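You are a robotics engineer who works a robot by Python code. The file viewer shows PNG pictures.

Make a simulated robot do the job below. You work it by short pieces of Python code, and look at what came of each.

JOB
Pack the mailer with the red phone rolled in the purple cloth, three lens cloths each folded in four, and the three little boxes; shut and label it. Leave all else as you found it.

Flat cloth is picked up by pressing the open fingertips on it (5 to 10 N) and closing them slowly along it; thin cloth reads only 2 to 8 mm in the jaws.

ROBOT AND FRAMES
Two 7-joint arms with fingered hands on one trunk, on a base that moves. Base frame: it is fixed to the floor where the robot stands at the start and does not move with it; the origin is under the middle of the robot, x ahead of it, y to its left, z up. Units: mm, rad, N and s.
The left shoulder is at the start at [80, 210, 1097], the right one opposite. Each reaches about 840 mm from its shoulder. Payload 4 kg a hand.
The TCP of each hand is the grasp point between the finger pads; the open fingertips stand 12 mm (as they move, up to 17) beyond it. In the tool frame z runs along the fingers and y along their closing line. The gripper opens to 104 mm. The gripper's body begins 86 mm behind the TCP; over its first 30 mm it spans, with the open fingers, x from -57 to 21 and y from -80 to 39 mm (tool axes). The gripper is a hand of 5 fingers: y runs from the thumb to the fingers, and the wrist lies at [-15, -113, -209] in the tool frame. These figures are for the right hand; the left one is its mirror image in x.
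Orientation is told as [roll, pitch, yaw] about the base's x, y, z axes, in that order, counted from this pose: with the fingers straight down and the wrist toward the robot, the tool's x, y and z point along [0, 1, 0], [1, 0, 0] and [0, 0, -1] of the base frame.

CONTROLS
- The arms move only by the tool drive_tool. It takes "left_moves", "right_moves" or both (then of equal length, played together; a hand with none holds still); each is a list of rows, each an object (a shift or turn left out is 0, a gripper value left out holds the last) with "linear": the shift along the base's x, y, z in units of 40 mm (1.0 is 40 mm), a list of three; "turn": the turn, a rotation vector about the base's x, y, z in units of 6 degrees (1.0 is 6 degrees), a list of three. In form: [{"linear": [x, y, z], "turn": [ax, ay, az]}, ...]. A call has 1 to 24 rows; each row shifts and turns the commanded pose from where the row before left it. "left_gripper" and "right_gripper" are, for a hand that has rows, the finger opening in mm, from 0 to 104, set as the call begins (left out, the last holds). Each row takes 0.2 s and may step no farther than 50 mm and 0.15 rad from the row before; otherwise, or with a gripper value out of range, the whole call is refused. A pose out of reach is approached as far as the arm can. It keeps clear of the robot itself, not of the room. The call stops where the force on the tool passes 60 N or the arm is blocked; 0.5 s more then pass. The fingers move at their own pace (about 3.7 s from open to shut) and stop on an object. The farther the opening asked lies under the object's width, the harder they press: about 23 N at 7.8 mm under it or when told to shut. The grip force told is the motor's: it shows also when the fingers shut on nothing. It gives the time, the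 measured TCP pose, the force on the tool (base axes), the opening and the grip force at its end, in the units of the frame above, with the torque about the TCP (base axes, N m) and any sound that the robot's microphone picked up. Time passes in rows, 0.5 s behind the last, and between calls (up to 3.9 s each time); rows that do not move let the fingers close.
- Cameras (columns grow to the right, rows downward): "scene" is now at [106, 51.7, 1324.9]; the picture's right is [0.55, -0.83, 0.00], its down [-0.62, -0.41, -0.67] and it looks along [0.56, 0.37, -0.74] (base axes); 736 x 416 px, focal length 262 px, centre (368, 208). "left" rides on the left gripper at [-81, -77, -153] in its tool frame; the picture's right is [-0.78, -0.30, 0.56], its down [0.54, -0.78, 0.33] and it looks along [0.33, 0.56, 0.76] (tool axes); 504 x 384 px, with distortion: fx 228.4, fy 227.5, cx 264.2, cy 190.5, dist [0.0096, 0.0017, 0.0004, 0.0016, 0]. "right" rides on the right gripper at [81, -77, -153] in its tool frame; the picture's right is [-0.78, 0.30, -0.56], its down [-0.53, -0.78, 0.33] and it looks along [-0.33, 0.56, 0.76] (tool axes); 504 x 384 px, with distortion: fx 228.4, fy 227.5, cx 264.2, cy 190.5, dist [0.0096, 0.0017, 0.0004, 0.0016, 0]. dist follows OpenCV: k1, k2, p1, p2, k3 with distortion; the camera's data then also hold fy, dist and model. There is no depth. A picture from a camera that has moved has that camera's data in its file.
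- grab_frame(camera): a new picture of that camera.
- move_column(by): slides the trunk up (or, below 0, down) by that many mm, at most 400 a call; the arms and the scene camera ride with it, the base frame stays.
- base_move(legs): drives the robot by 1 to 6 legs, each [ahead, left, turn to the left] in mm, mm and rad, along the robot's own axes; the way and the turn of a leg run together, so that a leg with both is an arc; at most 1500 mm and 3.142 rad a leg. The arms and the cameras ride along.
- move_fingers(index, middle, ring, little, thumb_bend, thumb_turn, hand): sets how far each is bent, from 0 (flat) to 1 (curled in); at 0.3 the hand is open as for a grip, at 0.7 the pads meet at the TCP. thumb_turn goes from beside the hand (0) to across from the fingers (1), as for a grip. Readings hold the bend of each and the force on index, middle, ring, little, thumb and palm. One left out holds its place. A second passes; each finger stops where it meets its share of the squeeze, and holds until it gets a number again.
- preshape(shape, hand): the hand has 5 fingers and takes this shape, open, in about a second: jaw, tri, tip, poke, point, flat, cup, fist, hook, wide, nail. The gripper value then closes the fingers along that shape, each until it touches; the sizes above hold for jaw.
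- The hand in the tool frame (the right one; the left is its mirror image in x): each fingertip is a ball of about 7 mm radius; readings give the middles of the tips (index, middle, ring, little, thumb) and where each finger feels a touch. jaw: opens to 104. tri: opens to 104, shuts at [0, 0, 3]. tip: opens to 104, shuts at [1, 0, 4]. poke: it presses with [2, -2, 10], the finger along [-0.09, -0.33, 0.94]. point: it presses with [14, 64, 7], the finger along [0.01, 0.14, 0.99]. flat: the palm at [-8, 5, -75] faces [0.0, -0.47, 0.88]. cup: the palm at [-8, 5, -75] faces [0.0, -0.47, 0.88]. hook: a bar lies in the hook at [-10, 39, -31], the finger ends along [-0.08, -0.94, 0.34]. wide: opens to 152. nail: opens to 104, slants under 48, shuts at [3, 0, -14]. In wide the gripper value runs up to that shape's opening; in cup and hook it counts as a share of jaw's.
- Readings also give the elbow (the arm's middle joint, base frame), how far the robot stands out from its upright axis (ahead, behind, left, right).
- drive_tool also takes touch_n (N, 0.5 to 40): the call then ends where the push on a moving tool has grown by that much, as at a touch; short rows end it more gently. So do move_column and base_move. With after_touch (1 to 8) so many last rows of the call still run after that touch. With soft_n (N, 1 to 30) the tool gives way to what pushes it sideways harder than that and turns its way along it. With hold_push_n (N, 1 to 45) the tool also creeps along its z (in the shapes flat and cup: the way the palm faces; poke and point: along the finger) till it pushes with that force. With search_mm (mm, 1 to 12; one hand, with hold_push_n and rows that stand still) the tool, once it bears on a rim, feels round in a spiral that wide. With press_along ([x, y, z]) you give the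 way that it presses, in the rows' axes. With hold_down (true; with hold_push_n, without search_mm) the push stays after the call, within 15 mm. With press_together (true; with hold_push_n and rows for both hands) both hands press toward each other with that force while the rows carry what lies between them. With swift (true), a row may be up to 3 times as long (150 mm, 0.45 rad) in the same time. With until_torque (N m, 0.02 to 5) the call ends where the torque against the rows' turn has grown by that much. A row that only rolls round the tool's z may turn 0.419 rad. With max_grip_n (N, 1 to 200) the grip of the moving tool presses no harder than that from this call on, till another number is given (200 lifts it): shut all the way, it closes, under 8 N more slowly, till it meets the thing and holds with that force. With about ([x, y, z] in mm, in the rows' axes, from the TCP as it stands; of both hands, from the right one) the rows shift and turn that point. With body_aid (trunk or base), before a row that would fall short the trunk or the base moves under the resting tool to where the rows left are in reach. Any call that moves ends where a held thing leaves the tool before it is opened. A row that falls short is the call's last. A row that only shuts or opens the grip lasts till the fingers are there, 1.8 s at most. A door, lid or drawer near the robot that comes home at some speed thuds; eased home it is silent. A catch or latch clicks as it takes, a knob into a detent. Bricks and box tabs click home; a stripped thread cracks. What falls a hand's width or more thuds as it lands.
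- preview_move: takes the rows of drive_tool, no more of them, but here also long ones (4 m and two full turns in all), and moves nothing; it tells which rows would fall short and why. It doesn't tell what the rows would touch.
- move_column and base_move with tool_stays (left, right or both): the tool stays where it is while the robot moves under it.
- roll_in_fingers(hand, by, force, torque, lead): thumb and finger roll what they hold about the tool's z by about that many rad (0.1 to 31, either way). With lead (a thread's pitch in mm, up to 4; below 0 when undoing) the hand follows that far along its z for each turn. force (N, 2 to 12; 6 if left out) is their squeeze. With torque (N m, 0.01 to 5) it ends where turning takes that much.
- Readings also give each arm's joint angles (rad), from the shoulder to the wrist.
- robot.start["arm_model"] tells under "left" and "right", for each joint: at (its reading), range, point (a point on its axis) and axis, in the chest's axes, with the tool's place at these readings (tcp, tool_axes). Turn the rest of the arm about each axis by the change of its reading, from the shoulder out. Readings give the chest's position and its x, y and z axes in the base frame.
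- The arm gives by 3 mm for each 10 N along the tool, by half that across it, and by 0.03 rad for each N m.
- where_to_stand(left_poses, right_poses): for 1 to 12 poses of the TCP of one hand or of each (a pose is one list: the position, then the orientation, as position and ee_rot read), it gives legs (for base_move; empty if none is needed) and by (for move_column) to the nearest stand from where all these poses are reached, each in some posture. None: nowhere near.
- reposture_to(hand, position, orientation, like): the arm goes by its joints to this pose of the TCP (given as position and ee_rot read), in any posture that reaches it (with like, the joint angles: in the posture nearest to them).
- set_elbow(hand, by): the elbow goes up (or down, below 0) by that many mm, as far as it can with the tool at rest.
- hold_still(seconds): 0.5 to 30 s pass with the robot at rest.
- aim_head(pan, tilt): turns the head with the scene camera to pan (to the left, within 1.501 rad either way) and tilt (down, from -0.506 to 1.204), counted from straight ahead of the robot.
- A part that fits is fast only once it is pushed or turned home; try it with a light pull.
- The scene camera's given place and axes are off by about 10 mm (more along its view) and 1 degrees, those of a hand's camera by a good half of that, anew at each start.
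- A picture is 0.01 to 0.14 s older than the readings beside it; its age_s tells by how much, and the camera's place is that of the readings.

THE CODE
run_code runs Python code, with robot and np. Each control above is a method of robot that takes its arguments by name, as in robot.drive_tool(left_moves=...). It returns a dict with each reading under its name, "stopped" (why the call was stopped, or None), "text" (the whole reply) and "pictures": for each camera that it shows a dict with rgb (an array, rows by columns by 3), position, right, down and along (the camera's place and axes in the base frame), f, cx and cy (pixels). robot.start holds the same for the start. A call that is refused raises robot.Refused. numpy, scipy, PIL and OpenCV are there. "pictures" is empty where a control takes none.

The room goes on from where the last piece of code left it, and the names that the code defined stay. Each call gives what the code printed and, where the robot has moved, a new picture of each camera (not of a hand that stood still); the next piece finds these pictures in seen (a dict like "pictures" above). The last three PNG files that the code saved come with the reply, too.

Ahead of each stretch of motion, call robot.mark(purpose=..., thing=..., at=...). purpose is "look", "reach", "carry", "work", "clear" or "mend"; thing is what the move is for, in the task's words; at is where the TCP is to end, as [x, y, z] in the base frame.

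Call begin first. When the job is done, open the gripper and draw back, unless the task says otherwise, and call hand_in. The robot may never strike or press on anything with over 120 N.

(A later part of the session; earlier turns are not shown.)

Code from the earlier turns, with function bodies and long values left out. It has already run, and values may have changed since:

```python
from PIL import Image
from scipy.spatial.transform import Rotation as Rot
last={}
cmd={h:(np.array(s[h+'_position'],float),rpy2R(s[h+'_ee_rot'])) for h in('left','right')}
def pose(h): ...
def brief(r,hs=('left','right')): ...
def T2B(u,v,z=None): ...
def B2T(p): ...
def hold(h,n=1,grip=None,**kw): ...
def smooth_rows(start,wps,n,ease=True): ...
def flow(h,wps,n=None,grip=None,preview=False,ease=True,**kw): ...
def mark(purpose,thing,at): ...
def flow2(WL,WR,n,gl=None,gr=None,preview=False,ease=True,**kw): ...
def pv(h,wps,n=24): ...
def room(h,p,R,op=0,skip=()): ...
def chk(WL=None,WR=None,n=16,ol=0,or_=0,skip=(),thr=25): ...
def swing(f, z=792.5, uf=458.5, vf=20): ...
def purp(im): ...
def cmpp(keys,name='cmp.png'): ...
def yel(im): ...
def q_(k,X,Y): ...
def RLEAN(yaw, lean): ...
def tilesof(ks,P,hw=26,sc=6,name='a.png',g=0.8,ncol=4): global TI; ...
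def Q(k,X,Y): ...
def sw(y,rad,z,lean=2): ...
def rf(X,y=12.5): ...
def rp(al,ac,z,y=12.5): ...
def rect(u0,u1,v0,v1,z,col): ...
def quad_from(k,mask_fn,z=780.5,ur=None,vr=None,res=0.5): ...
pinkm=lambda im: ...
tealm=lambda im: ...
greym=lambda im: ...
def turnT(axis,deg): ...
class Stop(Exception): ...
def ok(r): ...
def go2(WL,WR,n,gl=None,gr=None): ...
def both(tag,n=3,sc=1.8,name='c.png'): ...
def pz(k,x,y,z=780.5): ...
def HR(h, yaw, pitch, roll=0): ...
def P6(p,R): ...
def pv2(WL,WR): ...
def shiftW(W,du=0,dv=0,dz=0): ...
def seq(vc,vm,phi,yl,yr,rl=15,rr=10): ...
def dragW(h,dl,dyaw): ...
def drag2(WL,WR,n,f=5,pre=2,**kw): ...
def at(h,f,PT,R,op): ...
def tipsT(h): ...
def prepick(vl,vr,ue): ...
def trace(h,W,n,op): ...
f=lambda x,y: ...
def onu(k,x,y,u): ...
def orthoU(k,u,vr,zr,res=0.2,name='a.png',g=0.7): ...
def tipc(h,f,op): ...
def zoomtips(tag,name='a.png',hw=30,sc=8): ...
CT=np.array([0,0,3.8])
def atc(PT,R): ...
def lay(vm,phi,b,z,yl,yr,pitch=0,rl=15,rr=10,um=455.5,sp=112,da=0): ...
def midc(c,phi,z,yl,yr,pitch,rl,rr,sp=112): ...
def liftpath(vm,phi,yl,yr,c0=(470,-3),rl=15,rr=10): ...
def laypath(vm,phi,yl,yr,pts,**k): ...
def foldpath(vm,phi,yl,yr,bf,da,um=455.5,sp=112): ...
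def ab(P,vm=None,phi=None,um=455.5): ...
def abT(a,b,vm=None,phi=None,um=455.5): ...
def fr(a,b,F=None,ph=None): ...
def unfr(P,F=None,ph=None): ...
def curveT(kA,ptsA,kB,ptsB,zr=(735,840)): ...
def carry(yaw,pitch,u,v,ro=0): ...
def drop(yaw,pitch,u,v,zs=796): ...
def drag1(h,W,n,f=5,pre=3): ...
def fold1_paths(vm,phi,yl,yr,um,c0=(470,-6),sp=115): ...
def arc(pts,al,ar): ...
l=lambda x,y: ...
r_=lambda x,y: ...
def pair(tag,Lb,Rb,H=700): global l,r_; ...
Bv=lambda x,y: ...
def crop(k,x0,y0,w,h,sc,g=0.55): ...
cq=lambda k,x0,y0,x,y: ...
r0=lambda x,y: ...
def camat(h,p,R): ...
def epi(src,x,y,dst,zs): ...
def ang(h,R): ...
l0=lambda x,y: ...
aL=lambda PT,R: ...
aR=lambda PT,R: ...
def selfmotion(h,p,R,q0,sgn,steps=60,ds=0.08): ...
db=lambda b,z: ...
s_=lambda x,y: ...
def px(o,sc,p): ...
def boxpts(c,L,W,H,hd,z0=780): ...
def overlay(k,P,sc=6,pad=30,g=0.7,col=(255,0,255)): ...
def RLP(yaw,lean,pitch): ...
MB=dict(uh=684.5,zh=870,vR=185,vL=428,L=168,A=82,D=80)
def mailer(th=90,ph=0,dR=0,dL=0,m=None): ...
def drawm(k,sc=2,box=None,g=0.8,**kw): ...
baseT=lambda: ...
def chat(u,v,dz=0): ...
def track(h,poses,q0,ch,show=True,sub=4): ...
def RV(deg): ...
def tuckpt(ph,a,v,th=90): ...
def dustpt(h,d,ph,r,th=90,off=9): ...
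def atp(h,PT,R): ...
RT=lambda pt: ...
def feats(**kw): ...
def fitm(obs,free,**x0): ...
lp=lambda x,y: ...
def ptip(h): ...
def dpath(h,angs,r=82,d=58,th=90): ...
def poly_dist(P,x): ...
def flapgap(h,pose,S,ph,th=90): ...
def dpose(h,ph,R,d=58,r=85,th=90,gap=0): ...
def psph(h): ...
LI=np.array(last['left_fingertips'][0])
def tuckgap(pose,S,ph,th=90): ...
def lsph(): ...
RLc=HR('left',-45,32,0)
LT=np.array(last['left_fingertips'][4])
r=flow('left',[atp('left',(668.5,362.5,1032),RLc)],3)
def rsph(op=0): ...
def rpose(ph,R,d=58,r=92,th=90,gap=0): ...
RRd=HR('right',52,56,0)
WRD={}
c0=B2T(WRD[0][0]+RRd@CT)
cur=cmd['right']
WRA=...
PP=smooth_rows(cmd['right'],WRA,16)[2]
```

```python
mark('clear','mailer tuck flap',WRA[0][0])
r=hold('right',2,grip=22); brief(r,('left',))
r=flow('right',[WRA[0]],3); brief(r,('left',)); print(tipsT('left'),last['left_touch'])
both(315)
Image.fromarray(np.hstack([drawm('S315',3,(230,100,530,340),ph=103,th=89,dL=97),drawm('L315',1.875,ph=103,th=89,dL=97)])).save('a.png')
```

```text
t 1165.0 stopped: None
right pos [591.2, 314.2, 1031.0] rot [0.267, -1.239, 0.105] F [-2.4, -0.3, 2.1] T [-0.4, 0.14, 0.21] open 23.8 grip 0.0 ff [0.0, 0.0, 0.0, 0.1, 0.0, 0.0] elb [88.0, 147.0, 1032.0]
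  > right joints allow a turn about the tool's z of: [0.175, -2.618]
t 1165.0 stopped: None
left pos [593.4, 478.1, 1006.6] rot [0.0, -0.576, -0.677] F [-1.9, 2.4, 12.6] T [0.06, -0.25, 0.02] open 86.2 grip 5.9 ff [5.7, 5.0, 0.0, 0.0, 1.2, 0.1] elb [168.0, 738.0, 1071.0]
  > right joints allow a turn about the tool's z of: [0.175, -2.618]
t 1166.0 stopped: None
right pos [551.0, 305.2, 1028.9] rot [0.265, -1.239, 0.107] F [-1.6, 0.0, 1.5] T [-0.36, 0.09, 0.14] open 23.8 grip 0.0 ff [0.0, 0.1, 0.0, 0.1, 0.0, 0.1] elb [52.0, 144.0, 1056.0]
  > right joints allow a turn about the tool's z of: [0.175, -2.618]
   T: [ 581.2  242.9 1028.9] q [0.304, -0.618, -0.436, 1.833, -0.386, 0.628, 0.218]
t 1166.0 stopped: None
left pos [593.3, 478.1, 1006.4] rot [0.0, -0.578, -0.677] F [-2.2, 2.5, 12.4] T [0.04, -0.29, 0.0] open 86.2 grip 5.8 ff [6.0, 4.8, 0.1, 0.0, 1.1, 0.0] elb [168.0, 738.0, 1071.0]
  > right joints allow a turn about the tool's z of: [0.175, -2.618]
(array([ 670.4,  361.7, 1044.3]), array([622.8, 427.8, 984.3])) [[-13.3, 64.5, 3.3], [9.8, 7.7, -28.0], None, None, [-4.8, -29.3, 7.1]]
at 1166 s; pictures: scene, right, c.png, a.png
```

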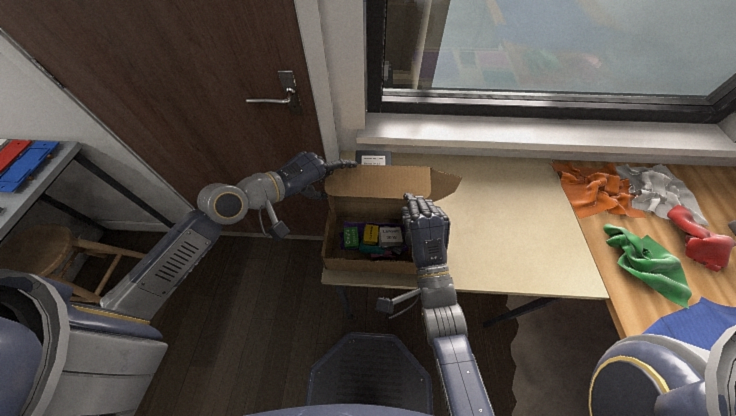

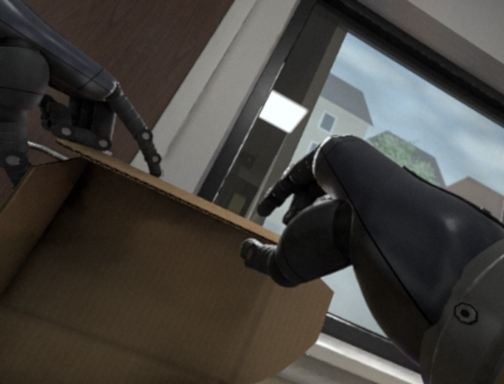

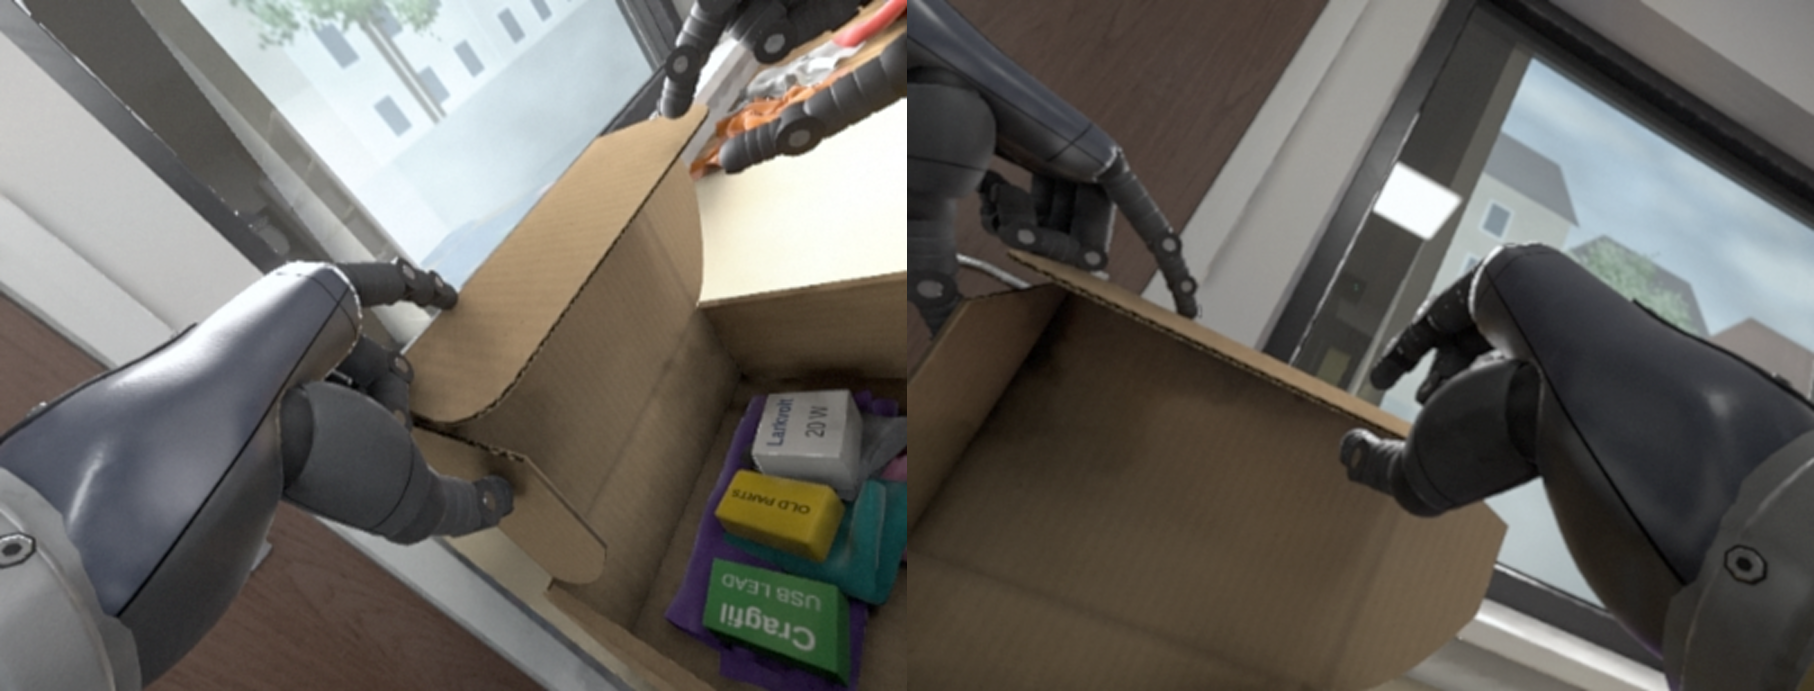

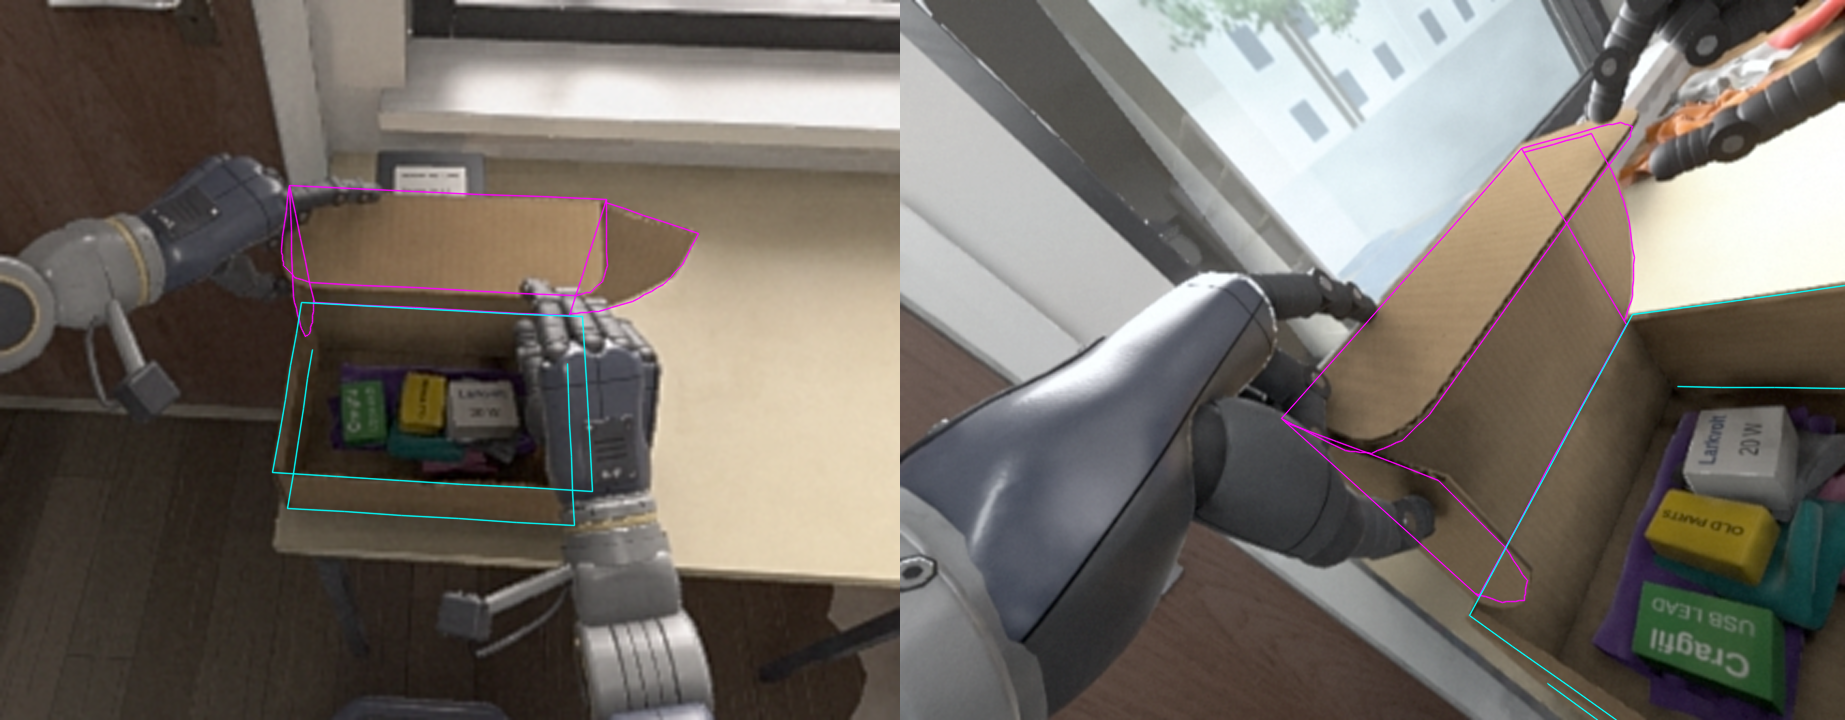

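```python
mark('reach','mailer right dust flap',WRA[-1][0])
r=ok(flow('right',WRA[1:],12,grip=0,max_grip_n=5)); print(tipsT('right'))
both(316)
Image.fromarray(np.hstack([drawm('S316',3,(230,100,530,340),ph=100,th=89,dL=99),drawm('R316',1.875,ph=100,th=89,dL=99)])).save('a.png')
```

```text
t 1169.6 stopped: None
right pos [692.6, 192.3, 964.6] rot [-0.002, -0.976, 1.021] F [-0.2, -2.1, 1.2] T [-0.51, 0.04, 0.31] open 0.0 grip 3.2 ff [0.2, 0.0, 0.0, 0.0, 0.0, 0.0] elb [289.0, -57.0, 1050.0]
  > right joints allow a turn about the tool's z of: [2.094, 0.0]
   T: [709.5 115.1 964.6] q [-1.855, -0.648, 1.655, 1.18, -0.649, 0.972, 1.215]
(array([710.1, 120.4, 964. ]), array([708. , 111.7, 955. ]))
at 1170 s; pictures: scene, right, c.png, a.png
```

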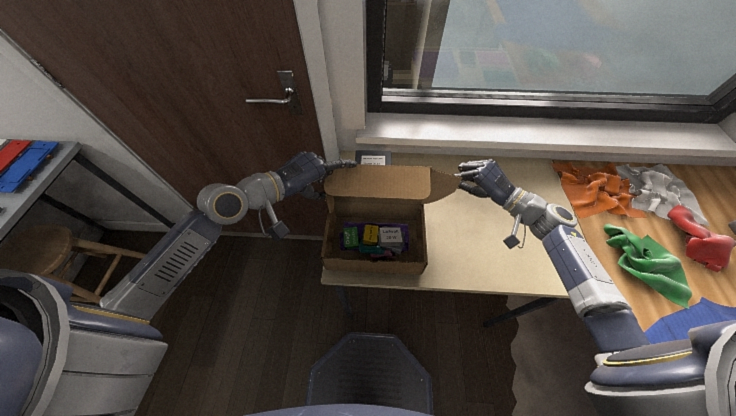

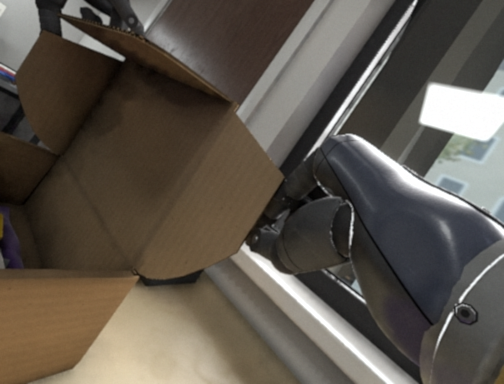

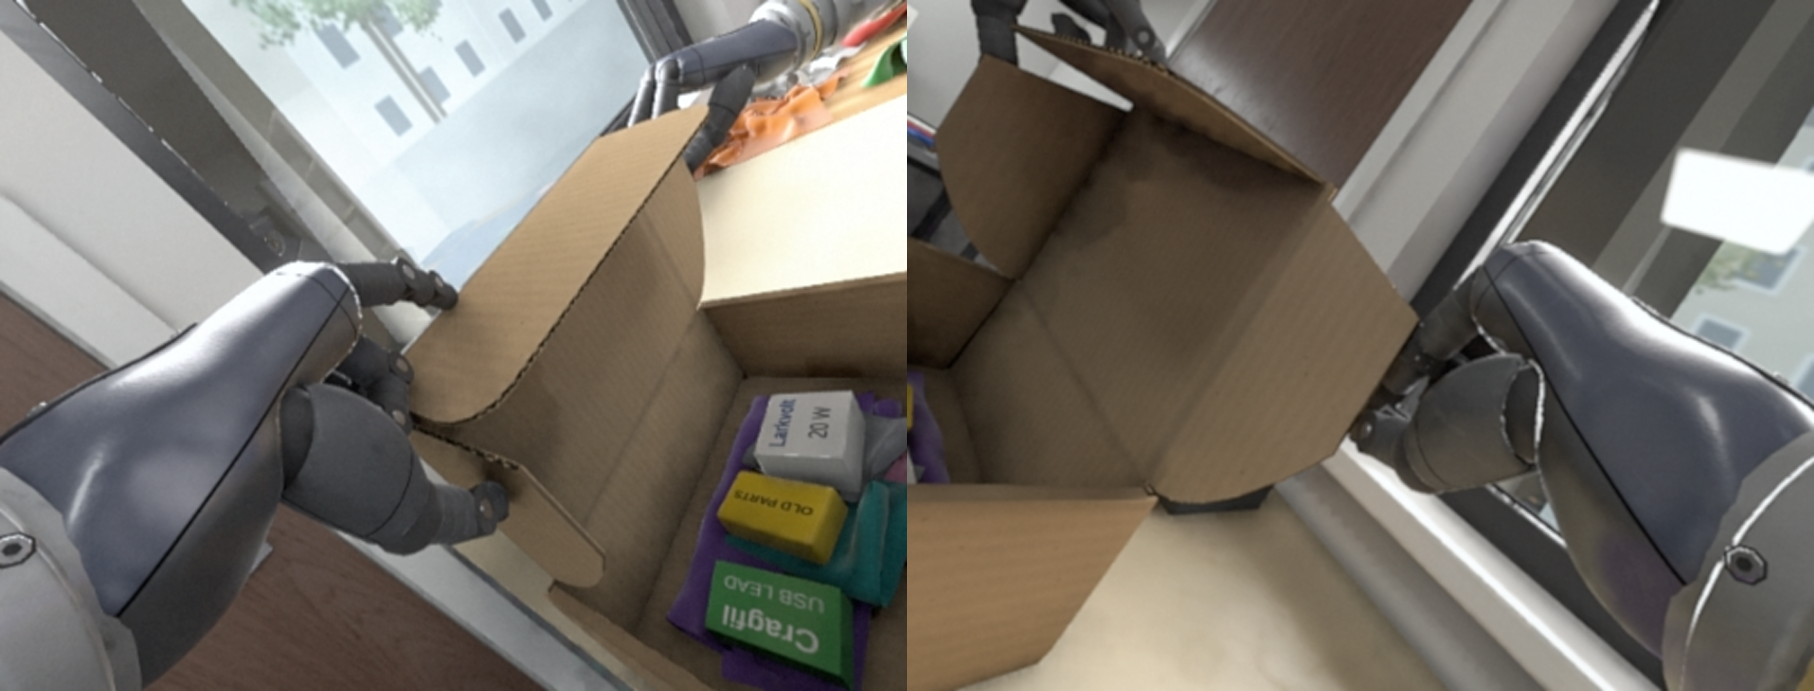

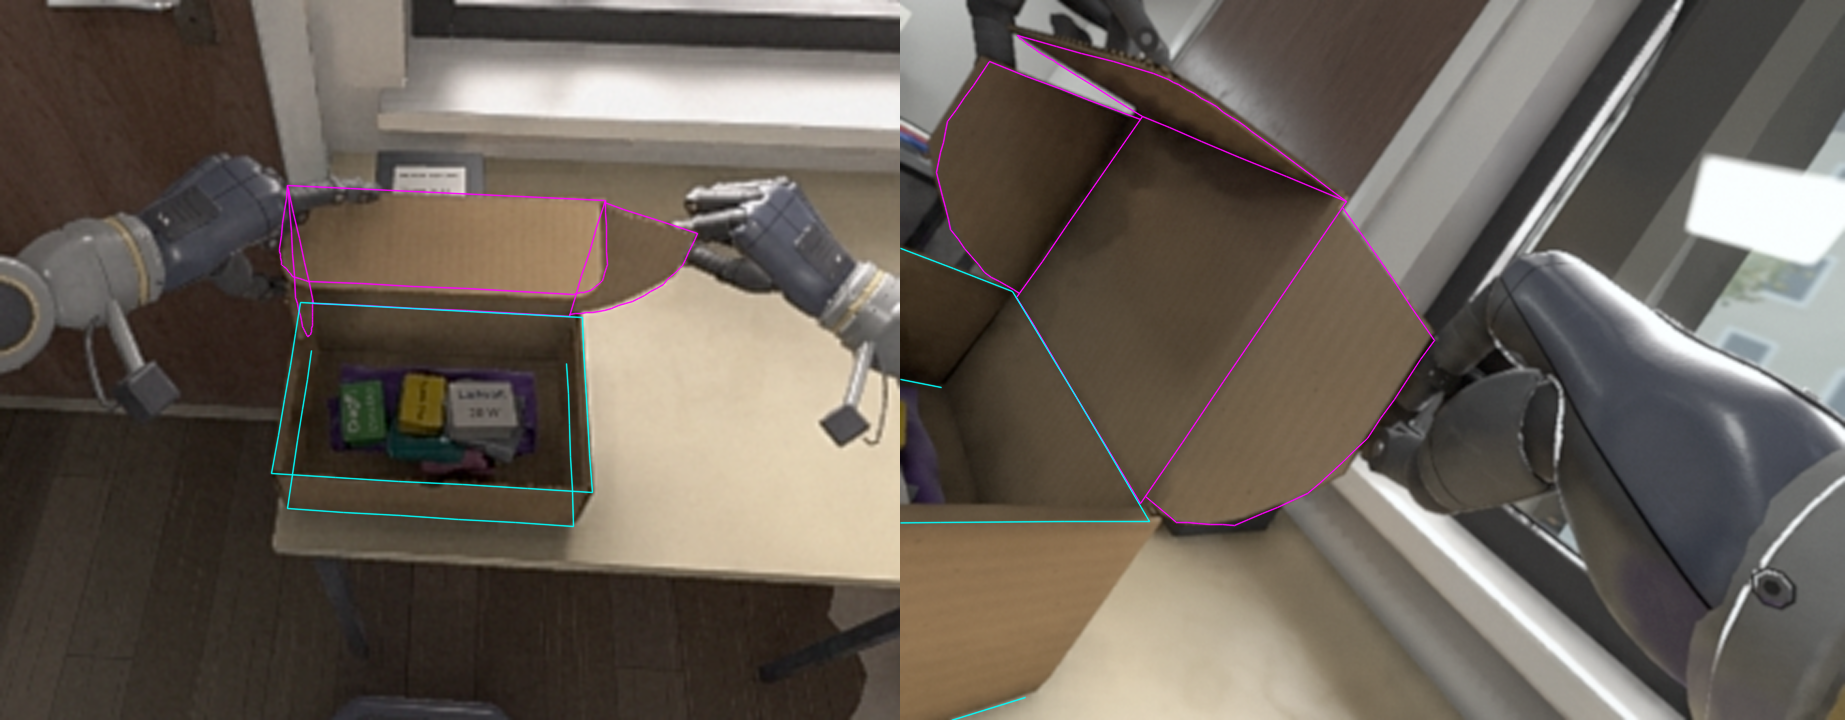

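```python
mark('work','mailer right dust flap',WRD[98][0])
sh=T2B(0,3,0)-T2B(0,0,0)
W=[(WRD[a][0]+sh,RRd) for a in (0,15,30)]
if flow('right',W,6,preview=True):
    r=flow('right',W,6); brief(r,('left',)); print(tipsT('right'),last['right_touch'],tipsT('left'))
both(317)
Image.fromarray(np.hstack([drawm('S317',3,(230,100,530,340),ph=100,th=89,dL=99,dR=28),drawm('R317',1.875,ph=100,th=89,dL=99,dR=28)])).save('a.png')
```

```text
6 rows, max step 10 mm 0.000 rad: every row is in reach
t 1171.2 stopped: None
right pos [648.8, 192.9, 964.3] rot [0.002, -0.977, 1.019] F [0.5, -1.2, 0.8] T [-0.31, 0.11, 0.12] open 0.0 grip 3.4 ff [1.8, 0.0, 0.0, 0.1, 0.0, 0.1] elb [245.0, -56.0, 1044.0]
  > right joints allow a turn about the tool's z of: [2.443, -0.524]
   T: [666.  120.5 964.3] q [-1.611, -0.602, 1.48, 1.337, -0.712, 0.967, 1.236]
t 1171.2 stopped: None
left pos [594.2, 477.6, 1006.3] rot [0.0, -0.58, -0.677] F [-2.9, 3.3, 12.1] T [-0.05, -0.35, 0.01] open 87.9 grip 6.2 ff [6.5, 4.3, 0.1, 0.0, 1.2, 0.1] elb [168.0, 738.0, 1071.0]
  > right joints allow a turn about the tool's z of: [2.443, -0.524]
(array([664.6, 125.4, 963.3]), array([663.6, 117.8, 954.4])) [[12.5, 16.2, -33.0], None, None, None, None] (array([ 671.2,  361.1, 1044.3]), array([624.8, 429.8, 984.9]))
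at 1171 s; pictures: scene, right, c.png, a.png
```

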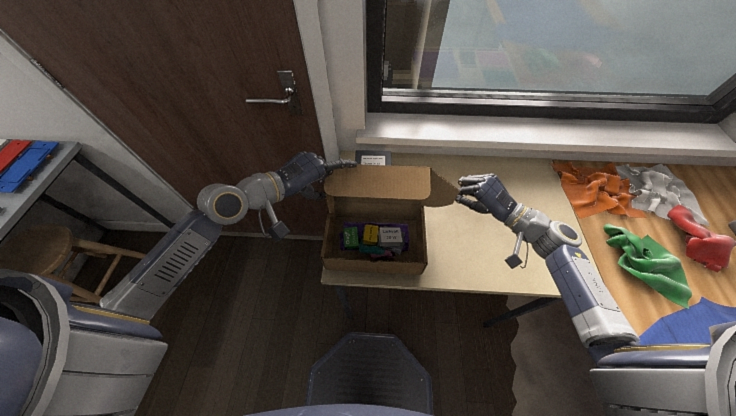

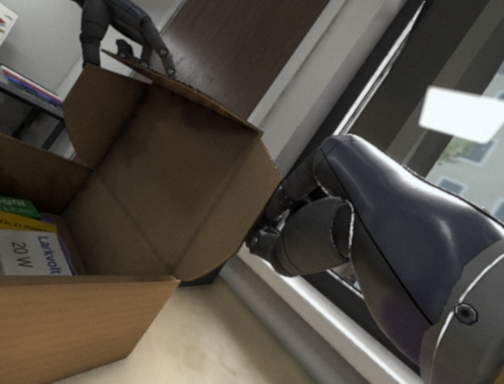

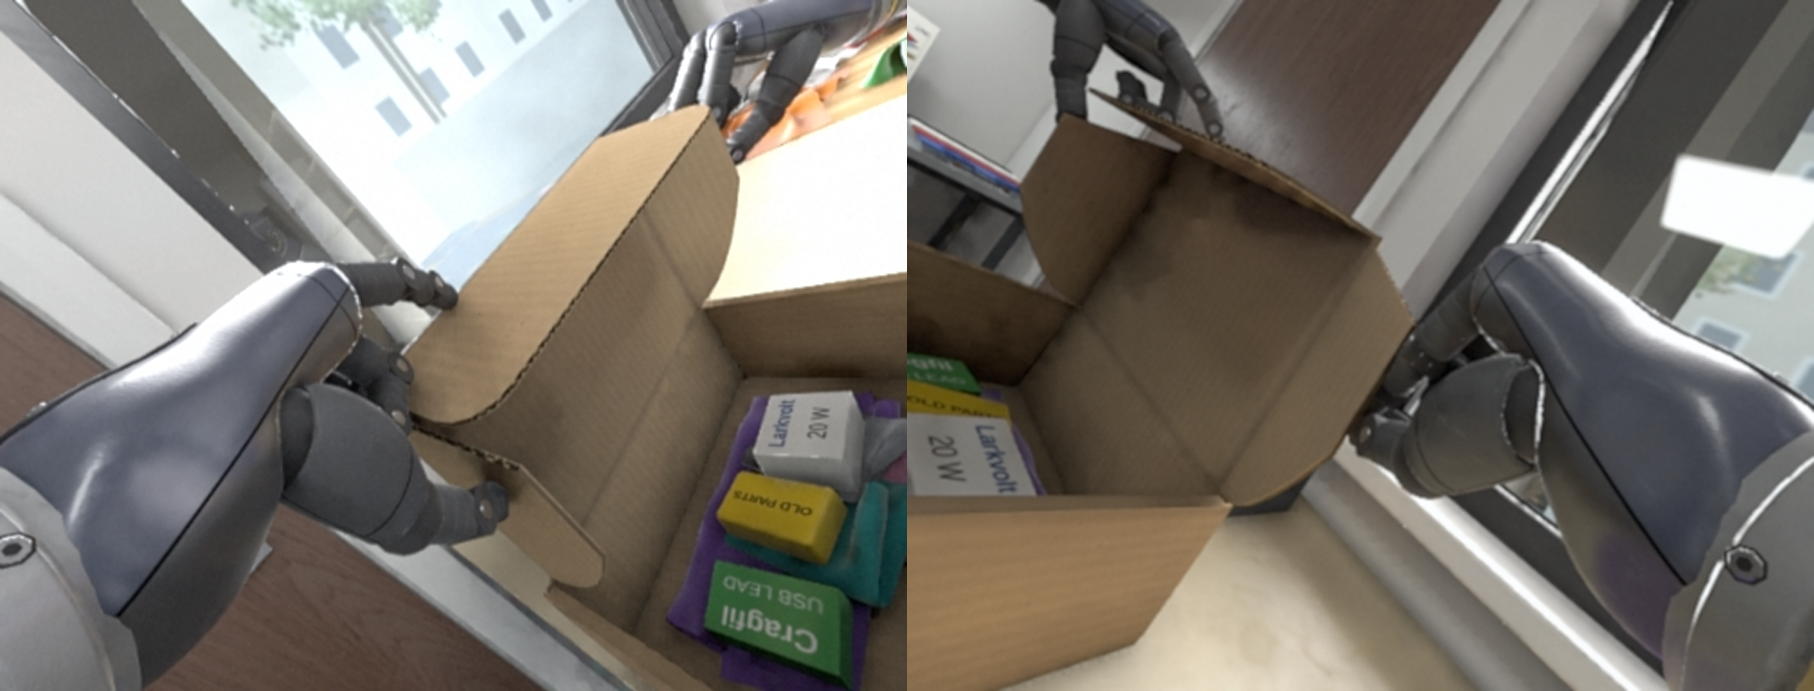

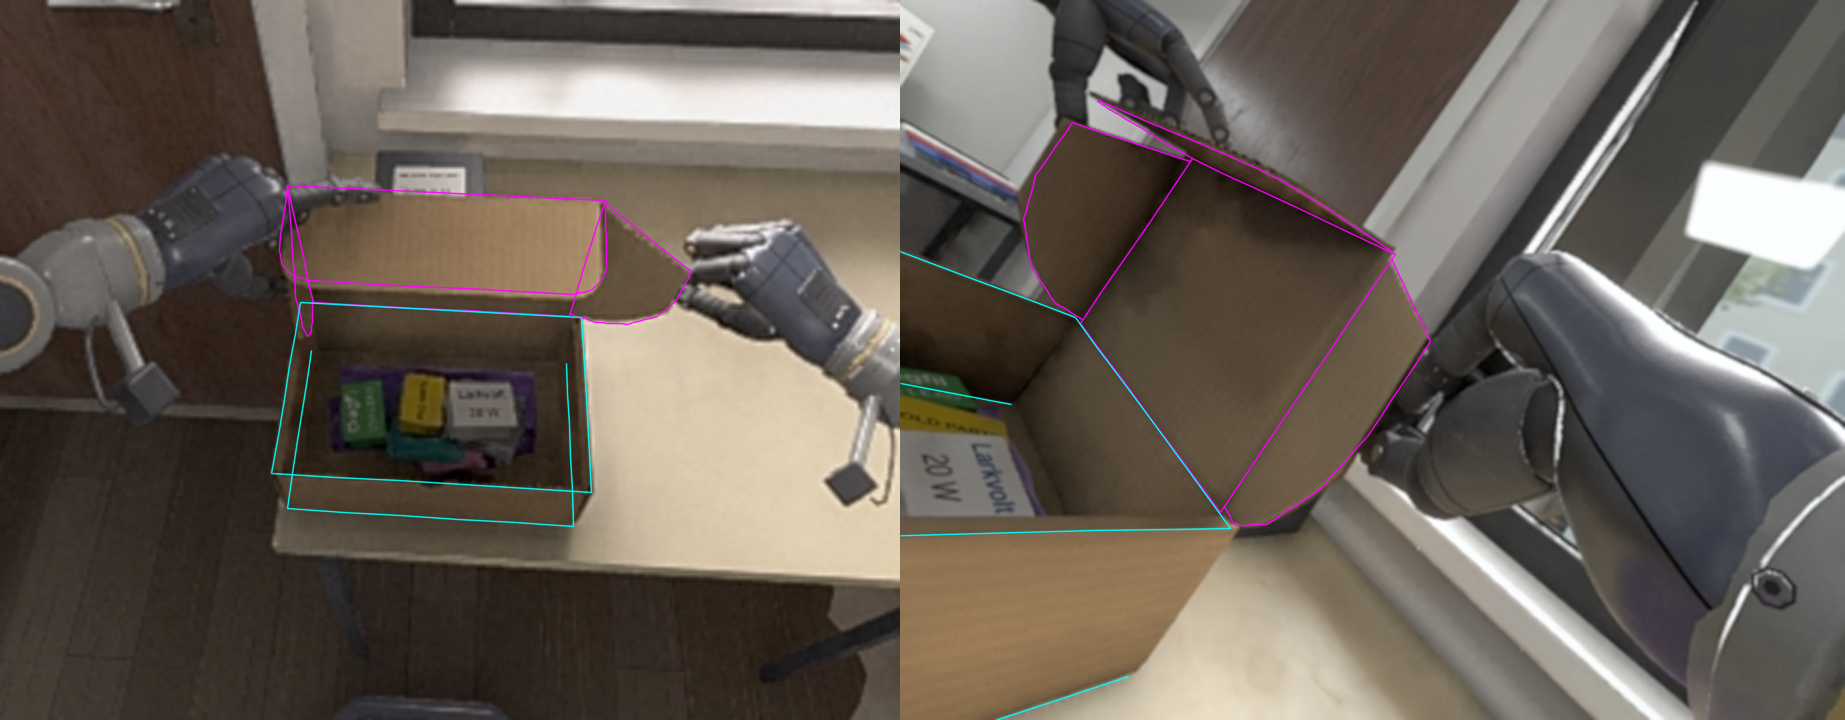

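```python
W=[(WRD[a][0]+sh*k,RRd) for a,k in ((45,1),(60,1),(75,1),(88,1),(98,1))]
if flow('right',W,7,preview=True):
    r=flow('right',W,7); brief(r,('left',)); print(tipsT('right'),last['right_touch'],tipsT('left'))
both(318)
Image.fromarray(np.hstack([drawm('S318',3,(230,100,530,340),ph=100,th=89,dL=99,dR=98),drawm('R318',1.875,ph=100,th=89,dL=99,dR=98)])).save('a.png')
```

```text
7 rows, max step 14 mm 0.000 rad: every row is in reach
t 1173.1 stopped: None
right pos [595.0, 248.7, 963.5] rot [-0.004, -0.976, 1.023] F [0.7, -2.6, 1.5] T [-0.44, 0.0, 0.28] open 0.0 grip 2.6 ff [0.0, 0.1, 0.0, 0.1, 0.0, 0.0] elb [196.0, -35.0, 1034.0]
  > right joints allow a turn about the tool's z of: [3.142, -1.047]
   T: [618.7 181.9 963.5] q [-1.302, -0.518, 1.141, 1.56, -0.819, 0.841, 1.227]
t 1173.1 stopped: None
left pos [594.3, 477.7, 1006.4] rot [0.0, -0.578, -0.675] F [-1.7, 3.2, 12.0] T [-0.04, -0.3, 0.0] open 87.9 grip 5.5 ff [6.3, 4.4, 0.0, 0.0, 0.9, 0.0] elb [168.0, 738.0, 1071.0]
  > right joints allow a turn about the tool's z of: [3.142, -1.047]
(array([617.3, 186.7, 962.5]), array([616.3, 178.4, 953.7])) [[12.5, 16.2, -33.0], None, None, None, None] (array([ 671.4,  361.2, 1044.3]), array([624.8, 429.9, 985. ]))
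at 1173 s; pictures: scene, right, c.png, a.png
```

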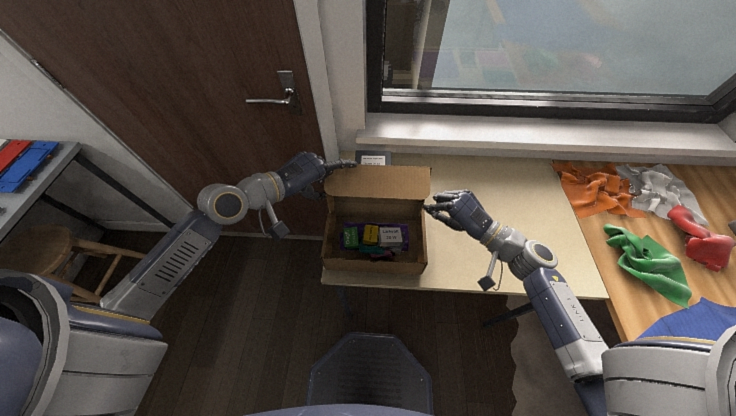

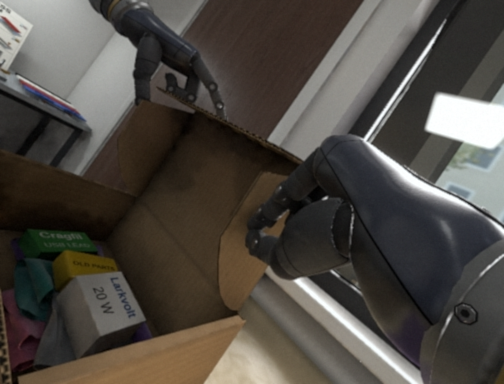

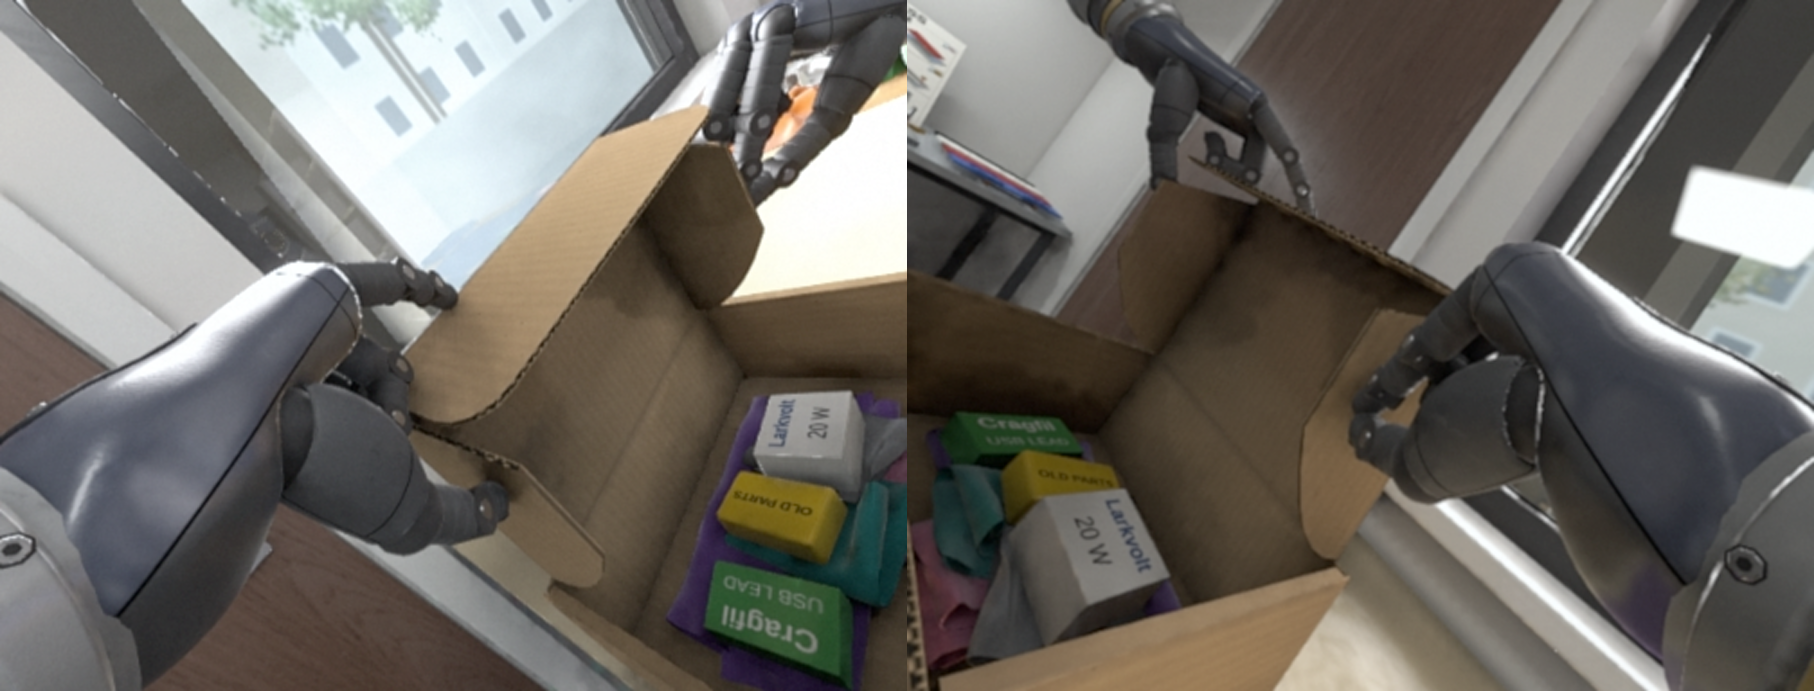

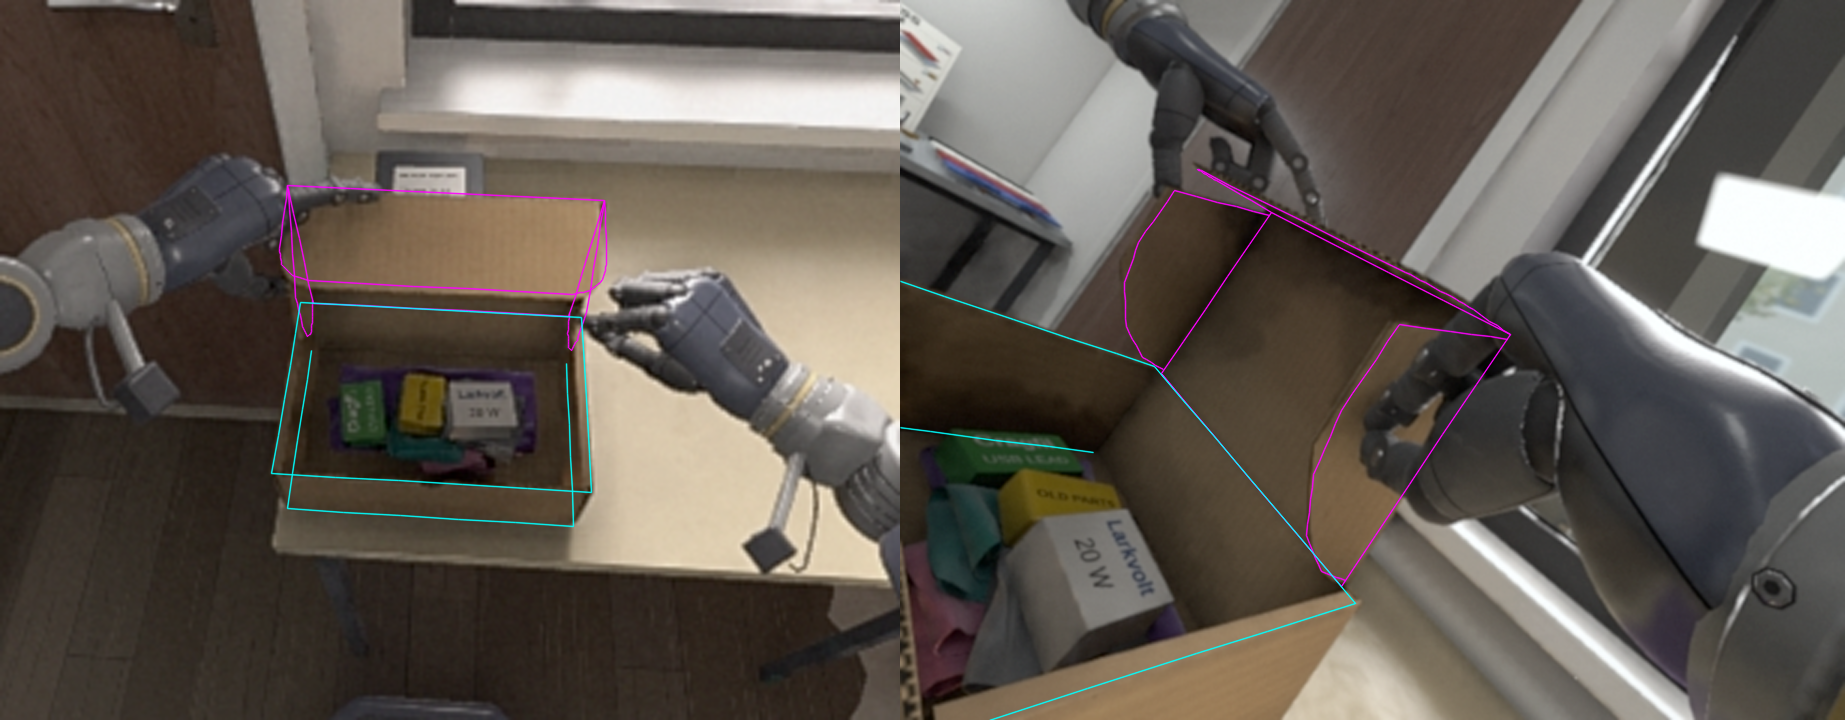

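```python
HB=T2B(MB['uh'],300,MB['zh'])
L0=(cmd['left'][0].copy(),cmd['left'][1].copy()); R0=(cmd['right'][0].copy(),cmd['right'][1].copy())
def rotH(P,d): return (HB+RV(d)@(P[0]-HB),RV(d)@P[1])
def pitchabout(P,pt,deg):
    c=P[0]+P[1]@np.array(pt,float); Rr=P[1]@Rot.from_rotvec([-np.radians(deg),0,0]).as_matrix()
    return (c-Rr@np.array(pt,float),Rr)
MC=(10,8,-28)
print(B2T(pitchabout(L0,MC,5)[0]+pitchabout(L0,MC,5)[1]@LI)-B2T(L0[0]+L0[1]@LI))
def Lat(d): return rotH(pitchabout(L0,MC,np.interp(d,[0,12,33],[0,0,4.5])),d)
def Rat(d):
    p=dustpt('right',np.interp(d,[0,33],[62,56]),90,np.interp(d,[0,33],[92,108]),89-d,0); p[1]=B2T(R0[0]+R0[1]@CT)[1]-1
    return atc(p,RRd)
ds=[6,12,19,26,33]
flow2([Lat(d) for d in ds],[Rat(d) for d in ds],10,preview=True)
print(pv('left',[Lat(d) for d in range(6,72,6)]))
for d in (19,33,50,62,70): P=Lat(d); print(d,'index',B2T(P[0]+P[1]@LI),'thumb',B2T(P[0]+P[1]@LT),{k:v for k,v in room('left',*P,80).items() if v[0]<30 and k not in('lid','dustL','dustR')})
chk([Lat(d) for d in ds],[Rat(d) for d in ds],10,80,0,skip=('lid','dustL','dustR'))
```

```text
[-0.4  0.4  5.2]
max step 10 mm 0.073 rad: every row is in reach
every row is in reach
19 index [ 616.   362.6 1019.4] thumb [590.1 429.5 950.9] {}
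33 index [ 580.   362.9 1000.9] thumb [575.4 427.6 925.8] {}
50 index [546.3 362.9 964.6] thumb [563.9 427.6 891.5] {'front': (13, 21), 'leftw': (0, 5)}
62 index [529.6 362.9 933.8] thumb [562.  427.6 866. ] {'front': (-3, 21), 'leftw': (-8, 4)}
70 index [522.2 362.9 911.6] thumb [563.8 427.6 849. ] {'front': (-5, 21), 'leftw': (-8, 4)}
hand-hand min (176, 0, 6) row 9 | tcp dist [232, 232, 231, 230, 229, 229]
   left {}
   right {}
at 1173 s; pictures: scene
```

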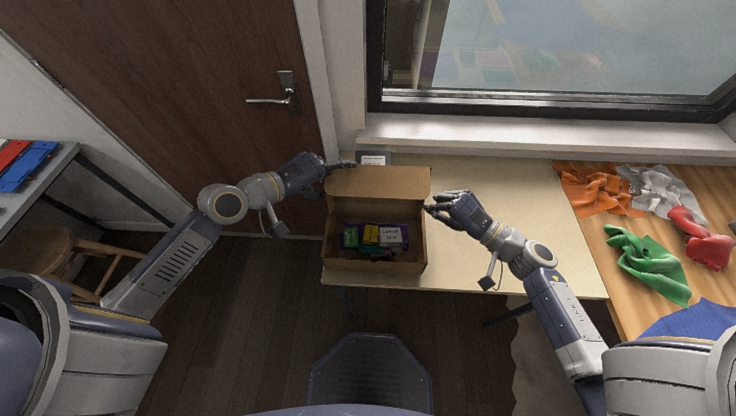

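```python
mark('work','mailer lid',Lat(33)[0])
ds=[6,12,19]
r=flow2([Lat(d) for d in ds],[Rat(d) for d in ds],6); print(tipsT('left'),last['left_touch'],tipsT('right'))
both(319)
kw=dict(ph=100,th=70,dL=99,dR=98)
Image.fromarray(np.hstack([drawm('L319',1.875,**kw),drawm('R319',1.875,**kw)])).save('a.png')
```

```text
t 1174.8 stopped: None
left pos [553.1, 472.3, 984.7] rot [0.335, -0.804, -0.887] F [-1.0, 3.2, 10.9] T [-0.13, -0.06, -0.28] open 88.3 grip 4.7 ff [4.0, 4.8, 0.0, 0.0, 1.2, 0.0] elb [73.0, 663.0, 1046.0]
right pos [568.7, 244.6, 948.0] rot [-0.003, -0.977, 1.023] F [-2.1, -0.8, 1.7] T [-0.6, 0.17, -0.11] open 0.0 grip 2.9 ff [0.0, 0.1, 0.0, 0.0, 0.0, 0.0] elb [173.0, -34.0, 1039.0]
  > left joints allow a turn about the tool's z of: [1.396, -2.967]
  > right joints allow a turn about the tool's z of: [3.316, -1.396]
   left T: [601.6 408.8 984.7] q [-1.025, -0.574, 0.826, 1.909, 1.918, -0.476, -1.777]
   right T: [592.1 180.7 948. ] q [-1.152, -0.539, 0.99, 1.571, -0.784, 0.871, 1.143]
Traceback (most recent call last):
  File "code578", line 3, in <module>
    r=flow2([Lat(d) for d in ds],[Rat(d) for d in ds],6); print(tipsT('left'),last['left_touch'],tipsT('right'))
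                                                                ~~~~~^^^^^^^^
  File "code274", line 7, in tipsT
    w=tips_world(h); return B2T(w[0]),B2T(w[4])
  File "code10", line 46, in tips_world
    return np.array(r[h+'_position'])+np.array(r[h+'_fingertips'])@rpy2R(r[h+'_ee_rot']).T
                                                                   ~~~~~^^^^^^^^^^^^^^^^
  File "code5", line 3, in rpy2R
    def rpy2R(rpy): return Rot.from_euler('xyz',rpy).as_matrix()@R0
                           ~~~~~~~~~~~~~~~~~~~~~~~~~~~~~~~~~~~~~^~~
ValueError: setting an array element with a sequence. The requested array has an inhomogeneous shape after 2 dimensions. The detected shape was (2, 3) + inhomogeneous part.
at 1175 s; pictures: scene, right, left
```

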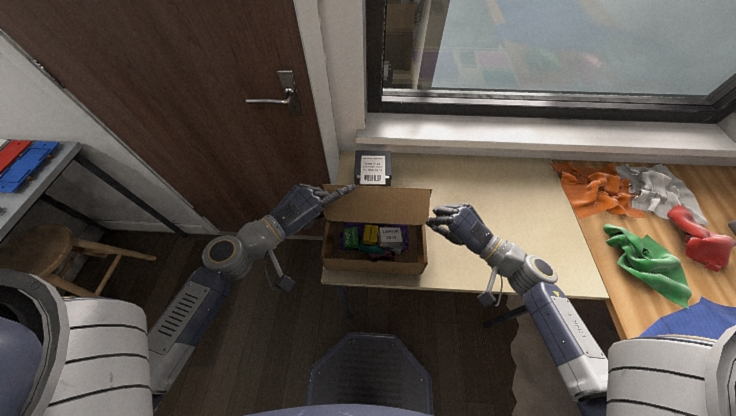

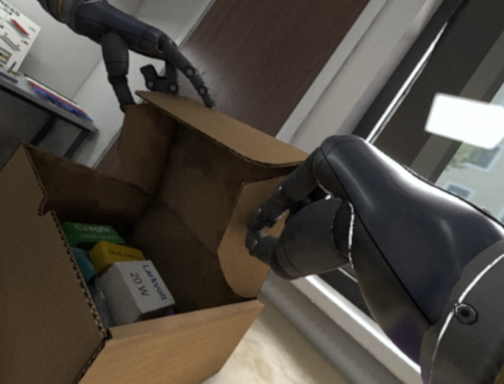

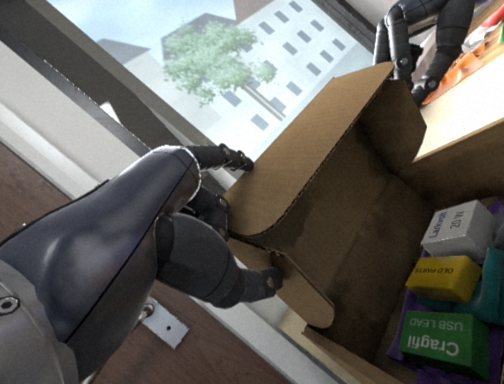

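```python
RP0=R0; R0=np.array([[0,1,0],[1,0,0],[0,0,-1.]]).T
def Rat(d):
    p=dustpt('right',np.interp(d,[0,33],[62,56]),90,np.interp(d,[0,33],[92,108]),89-d,0); p[1]=B2T(RP0[0]+RP0[1]@CT)[1]-1
    return atc(p,RRd)
print(np.abs(pose('left')[1]-cmd['left'][1]).max(), np.abs(HR('right',52,56,0)-RRd).max())
print(tipsT('left'),last['left_touch'],tipsT('right'))
both(319)
kw=dict(ph=100,th=70,dL=99,dR=98)
Image.fromarray(np.hstack([drawm('L319',1.875,**kw),drawm('R319',1.875,**kw)])).save('a.png')
```

```text
0.006780191246683276 0.0
(array([ 615.7,  361. , 1030.4]), array([590.7, 428.6, 957.8])) [[-13.2, 65.2, 2.9], [10.3, 9.2, -27.6], None, None, [-3.4, -29.8, 6.1]] (array([590.4, 185.6, 945.9]), array([589.7, 177.3, 938.2]))
at 1175 s; pictures: c.png, a.png
```

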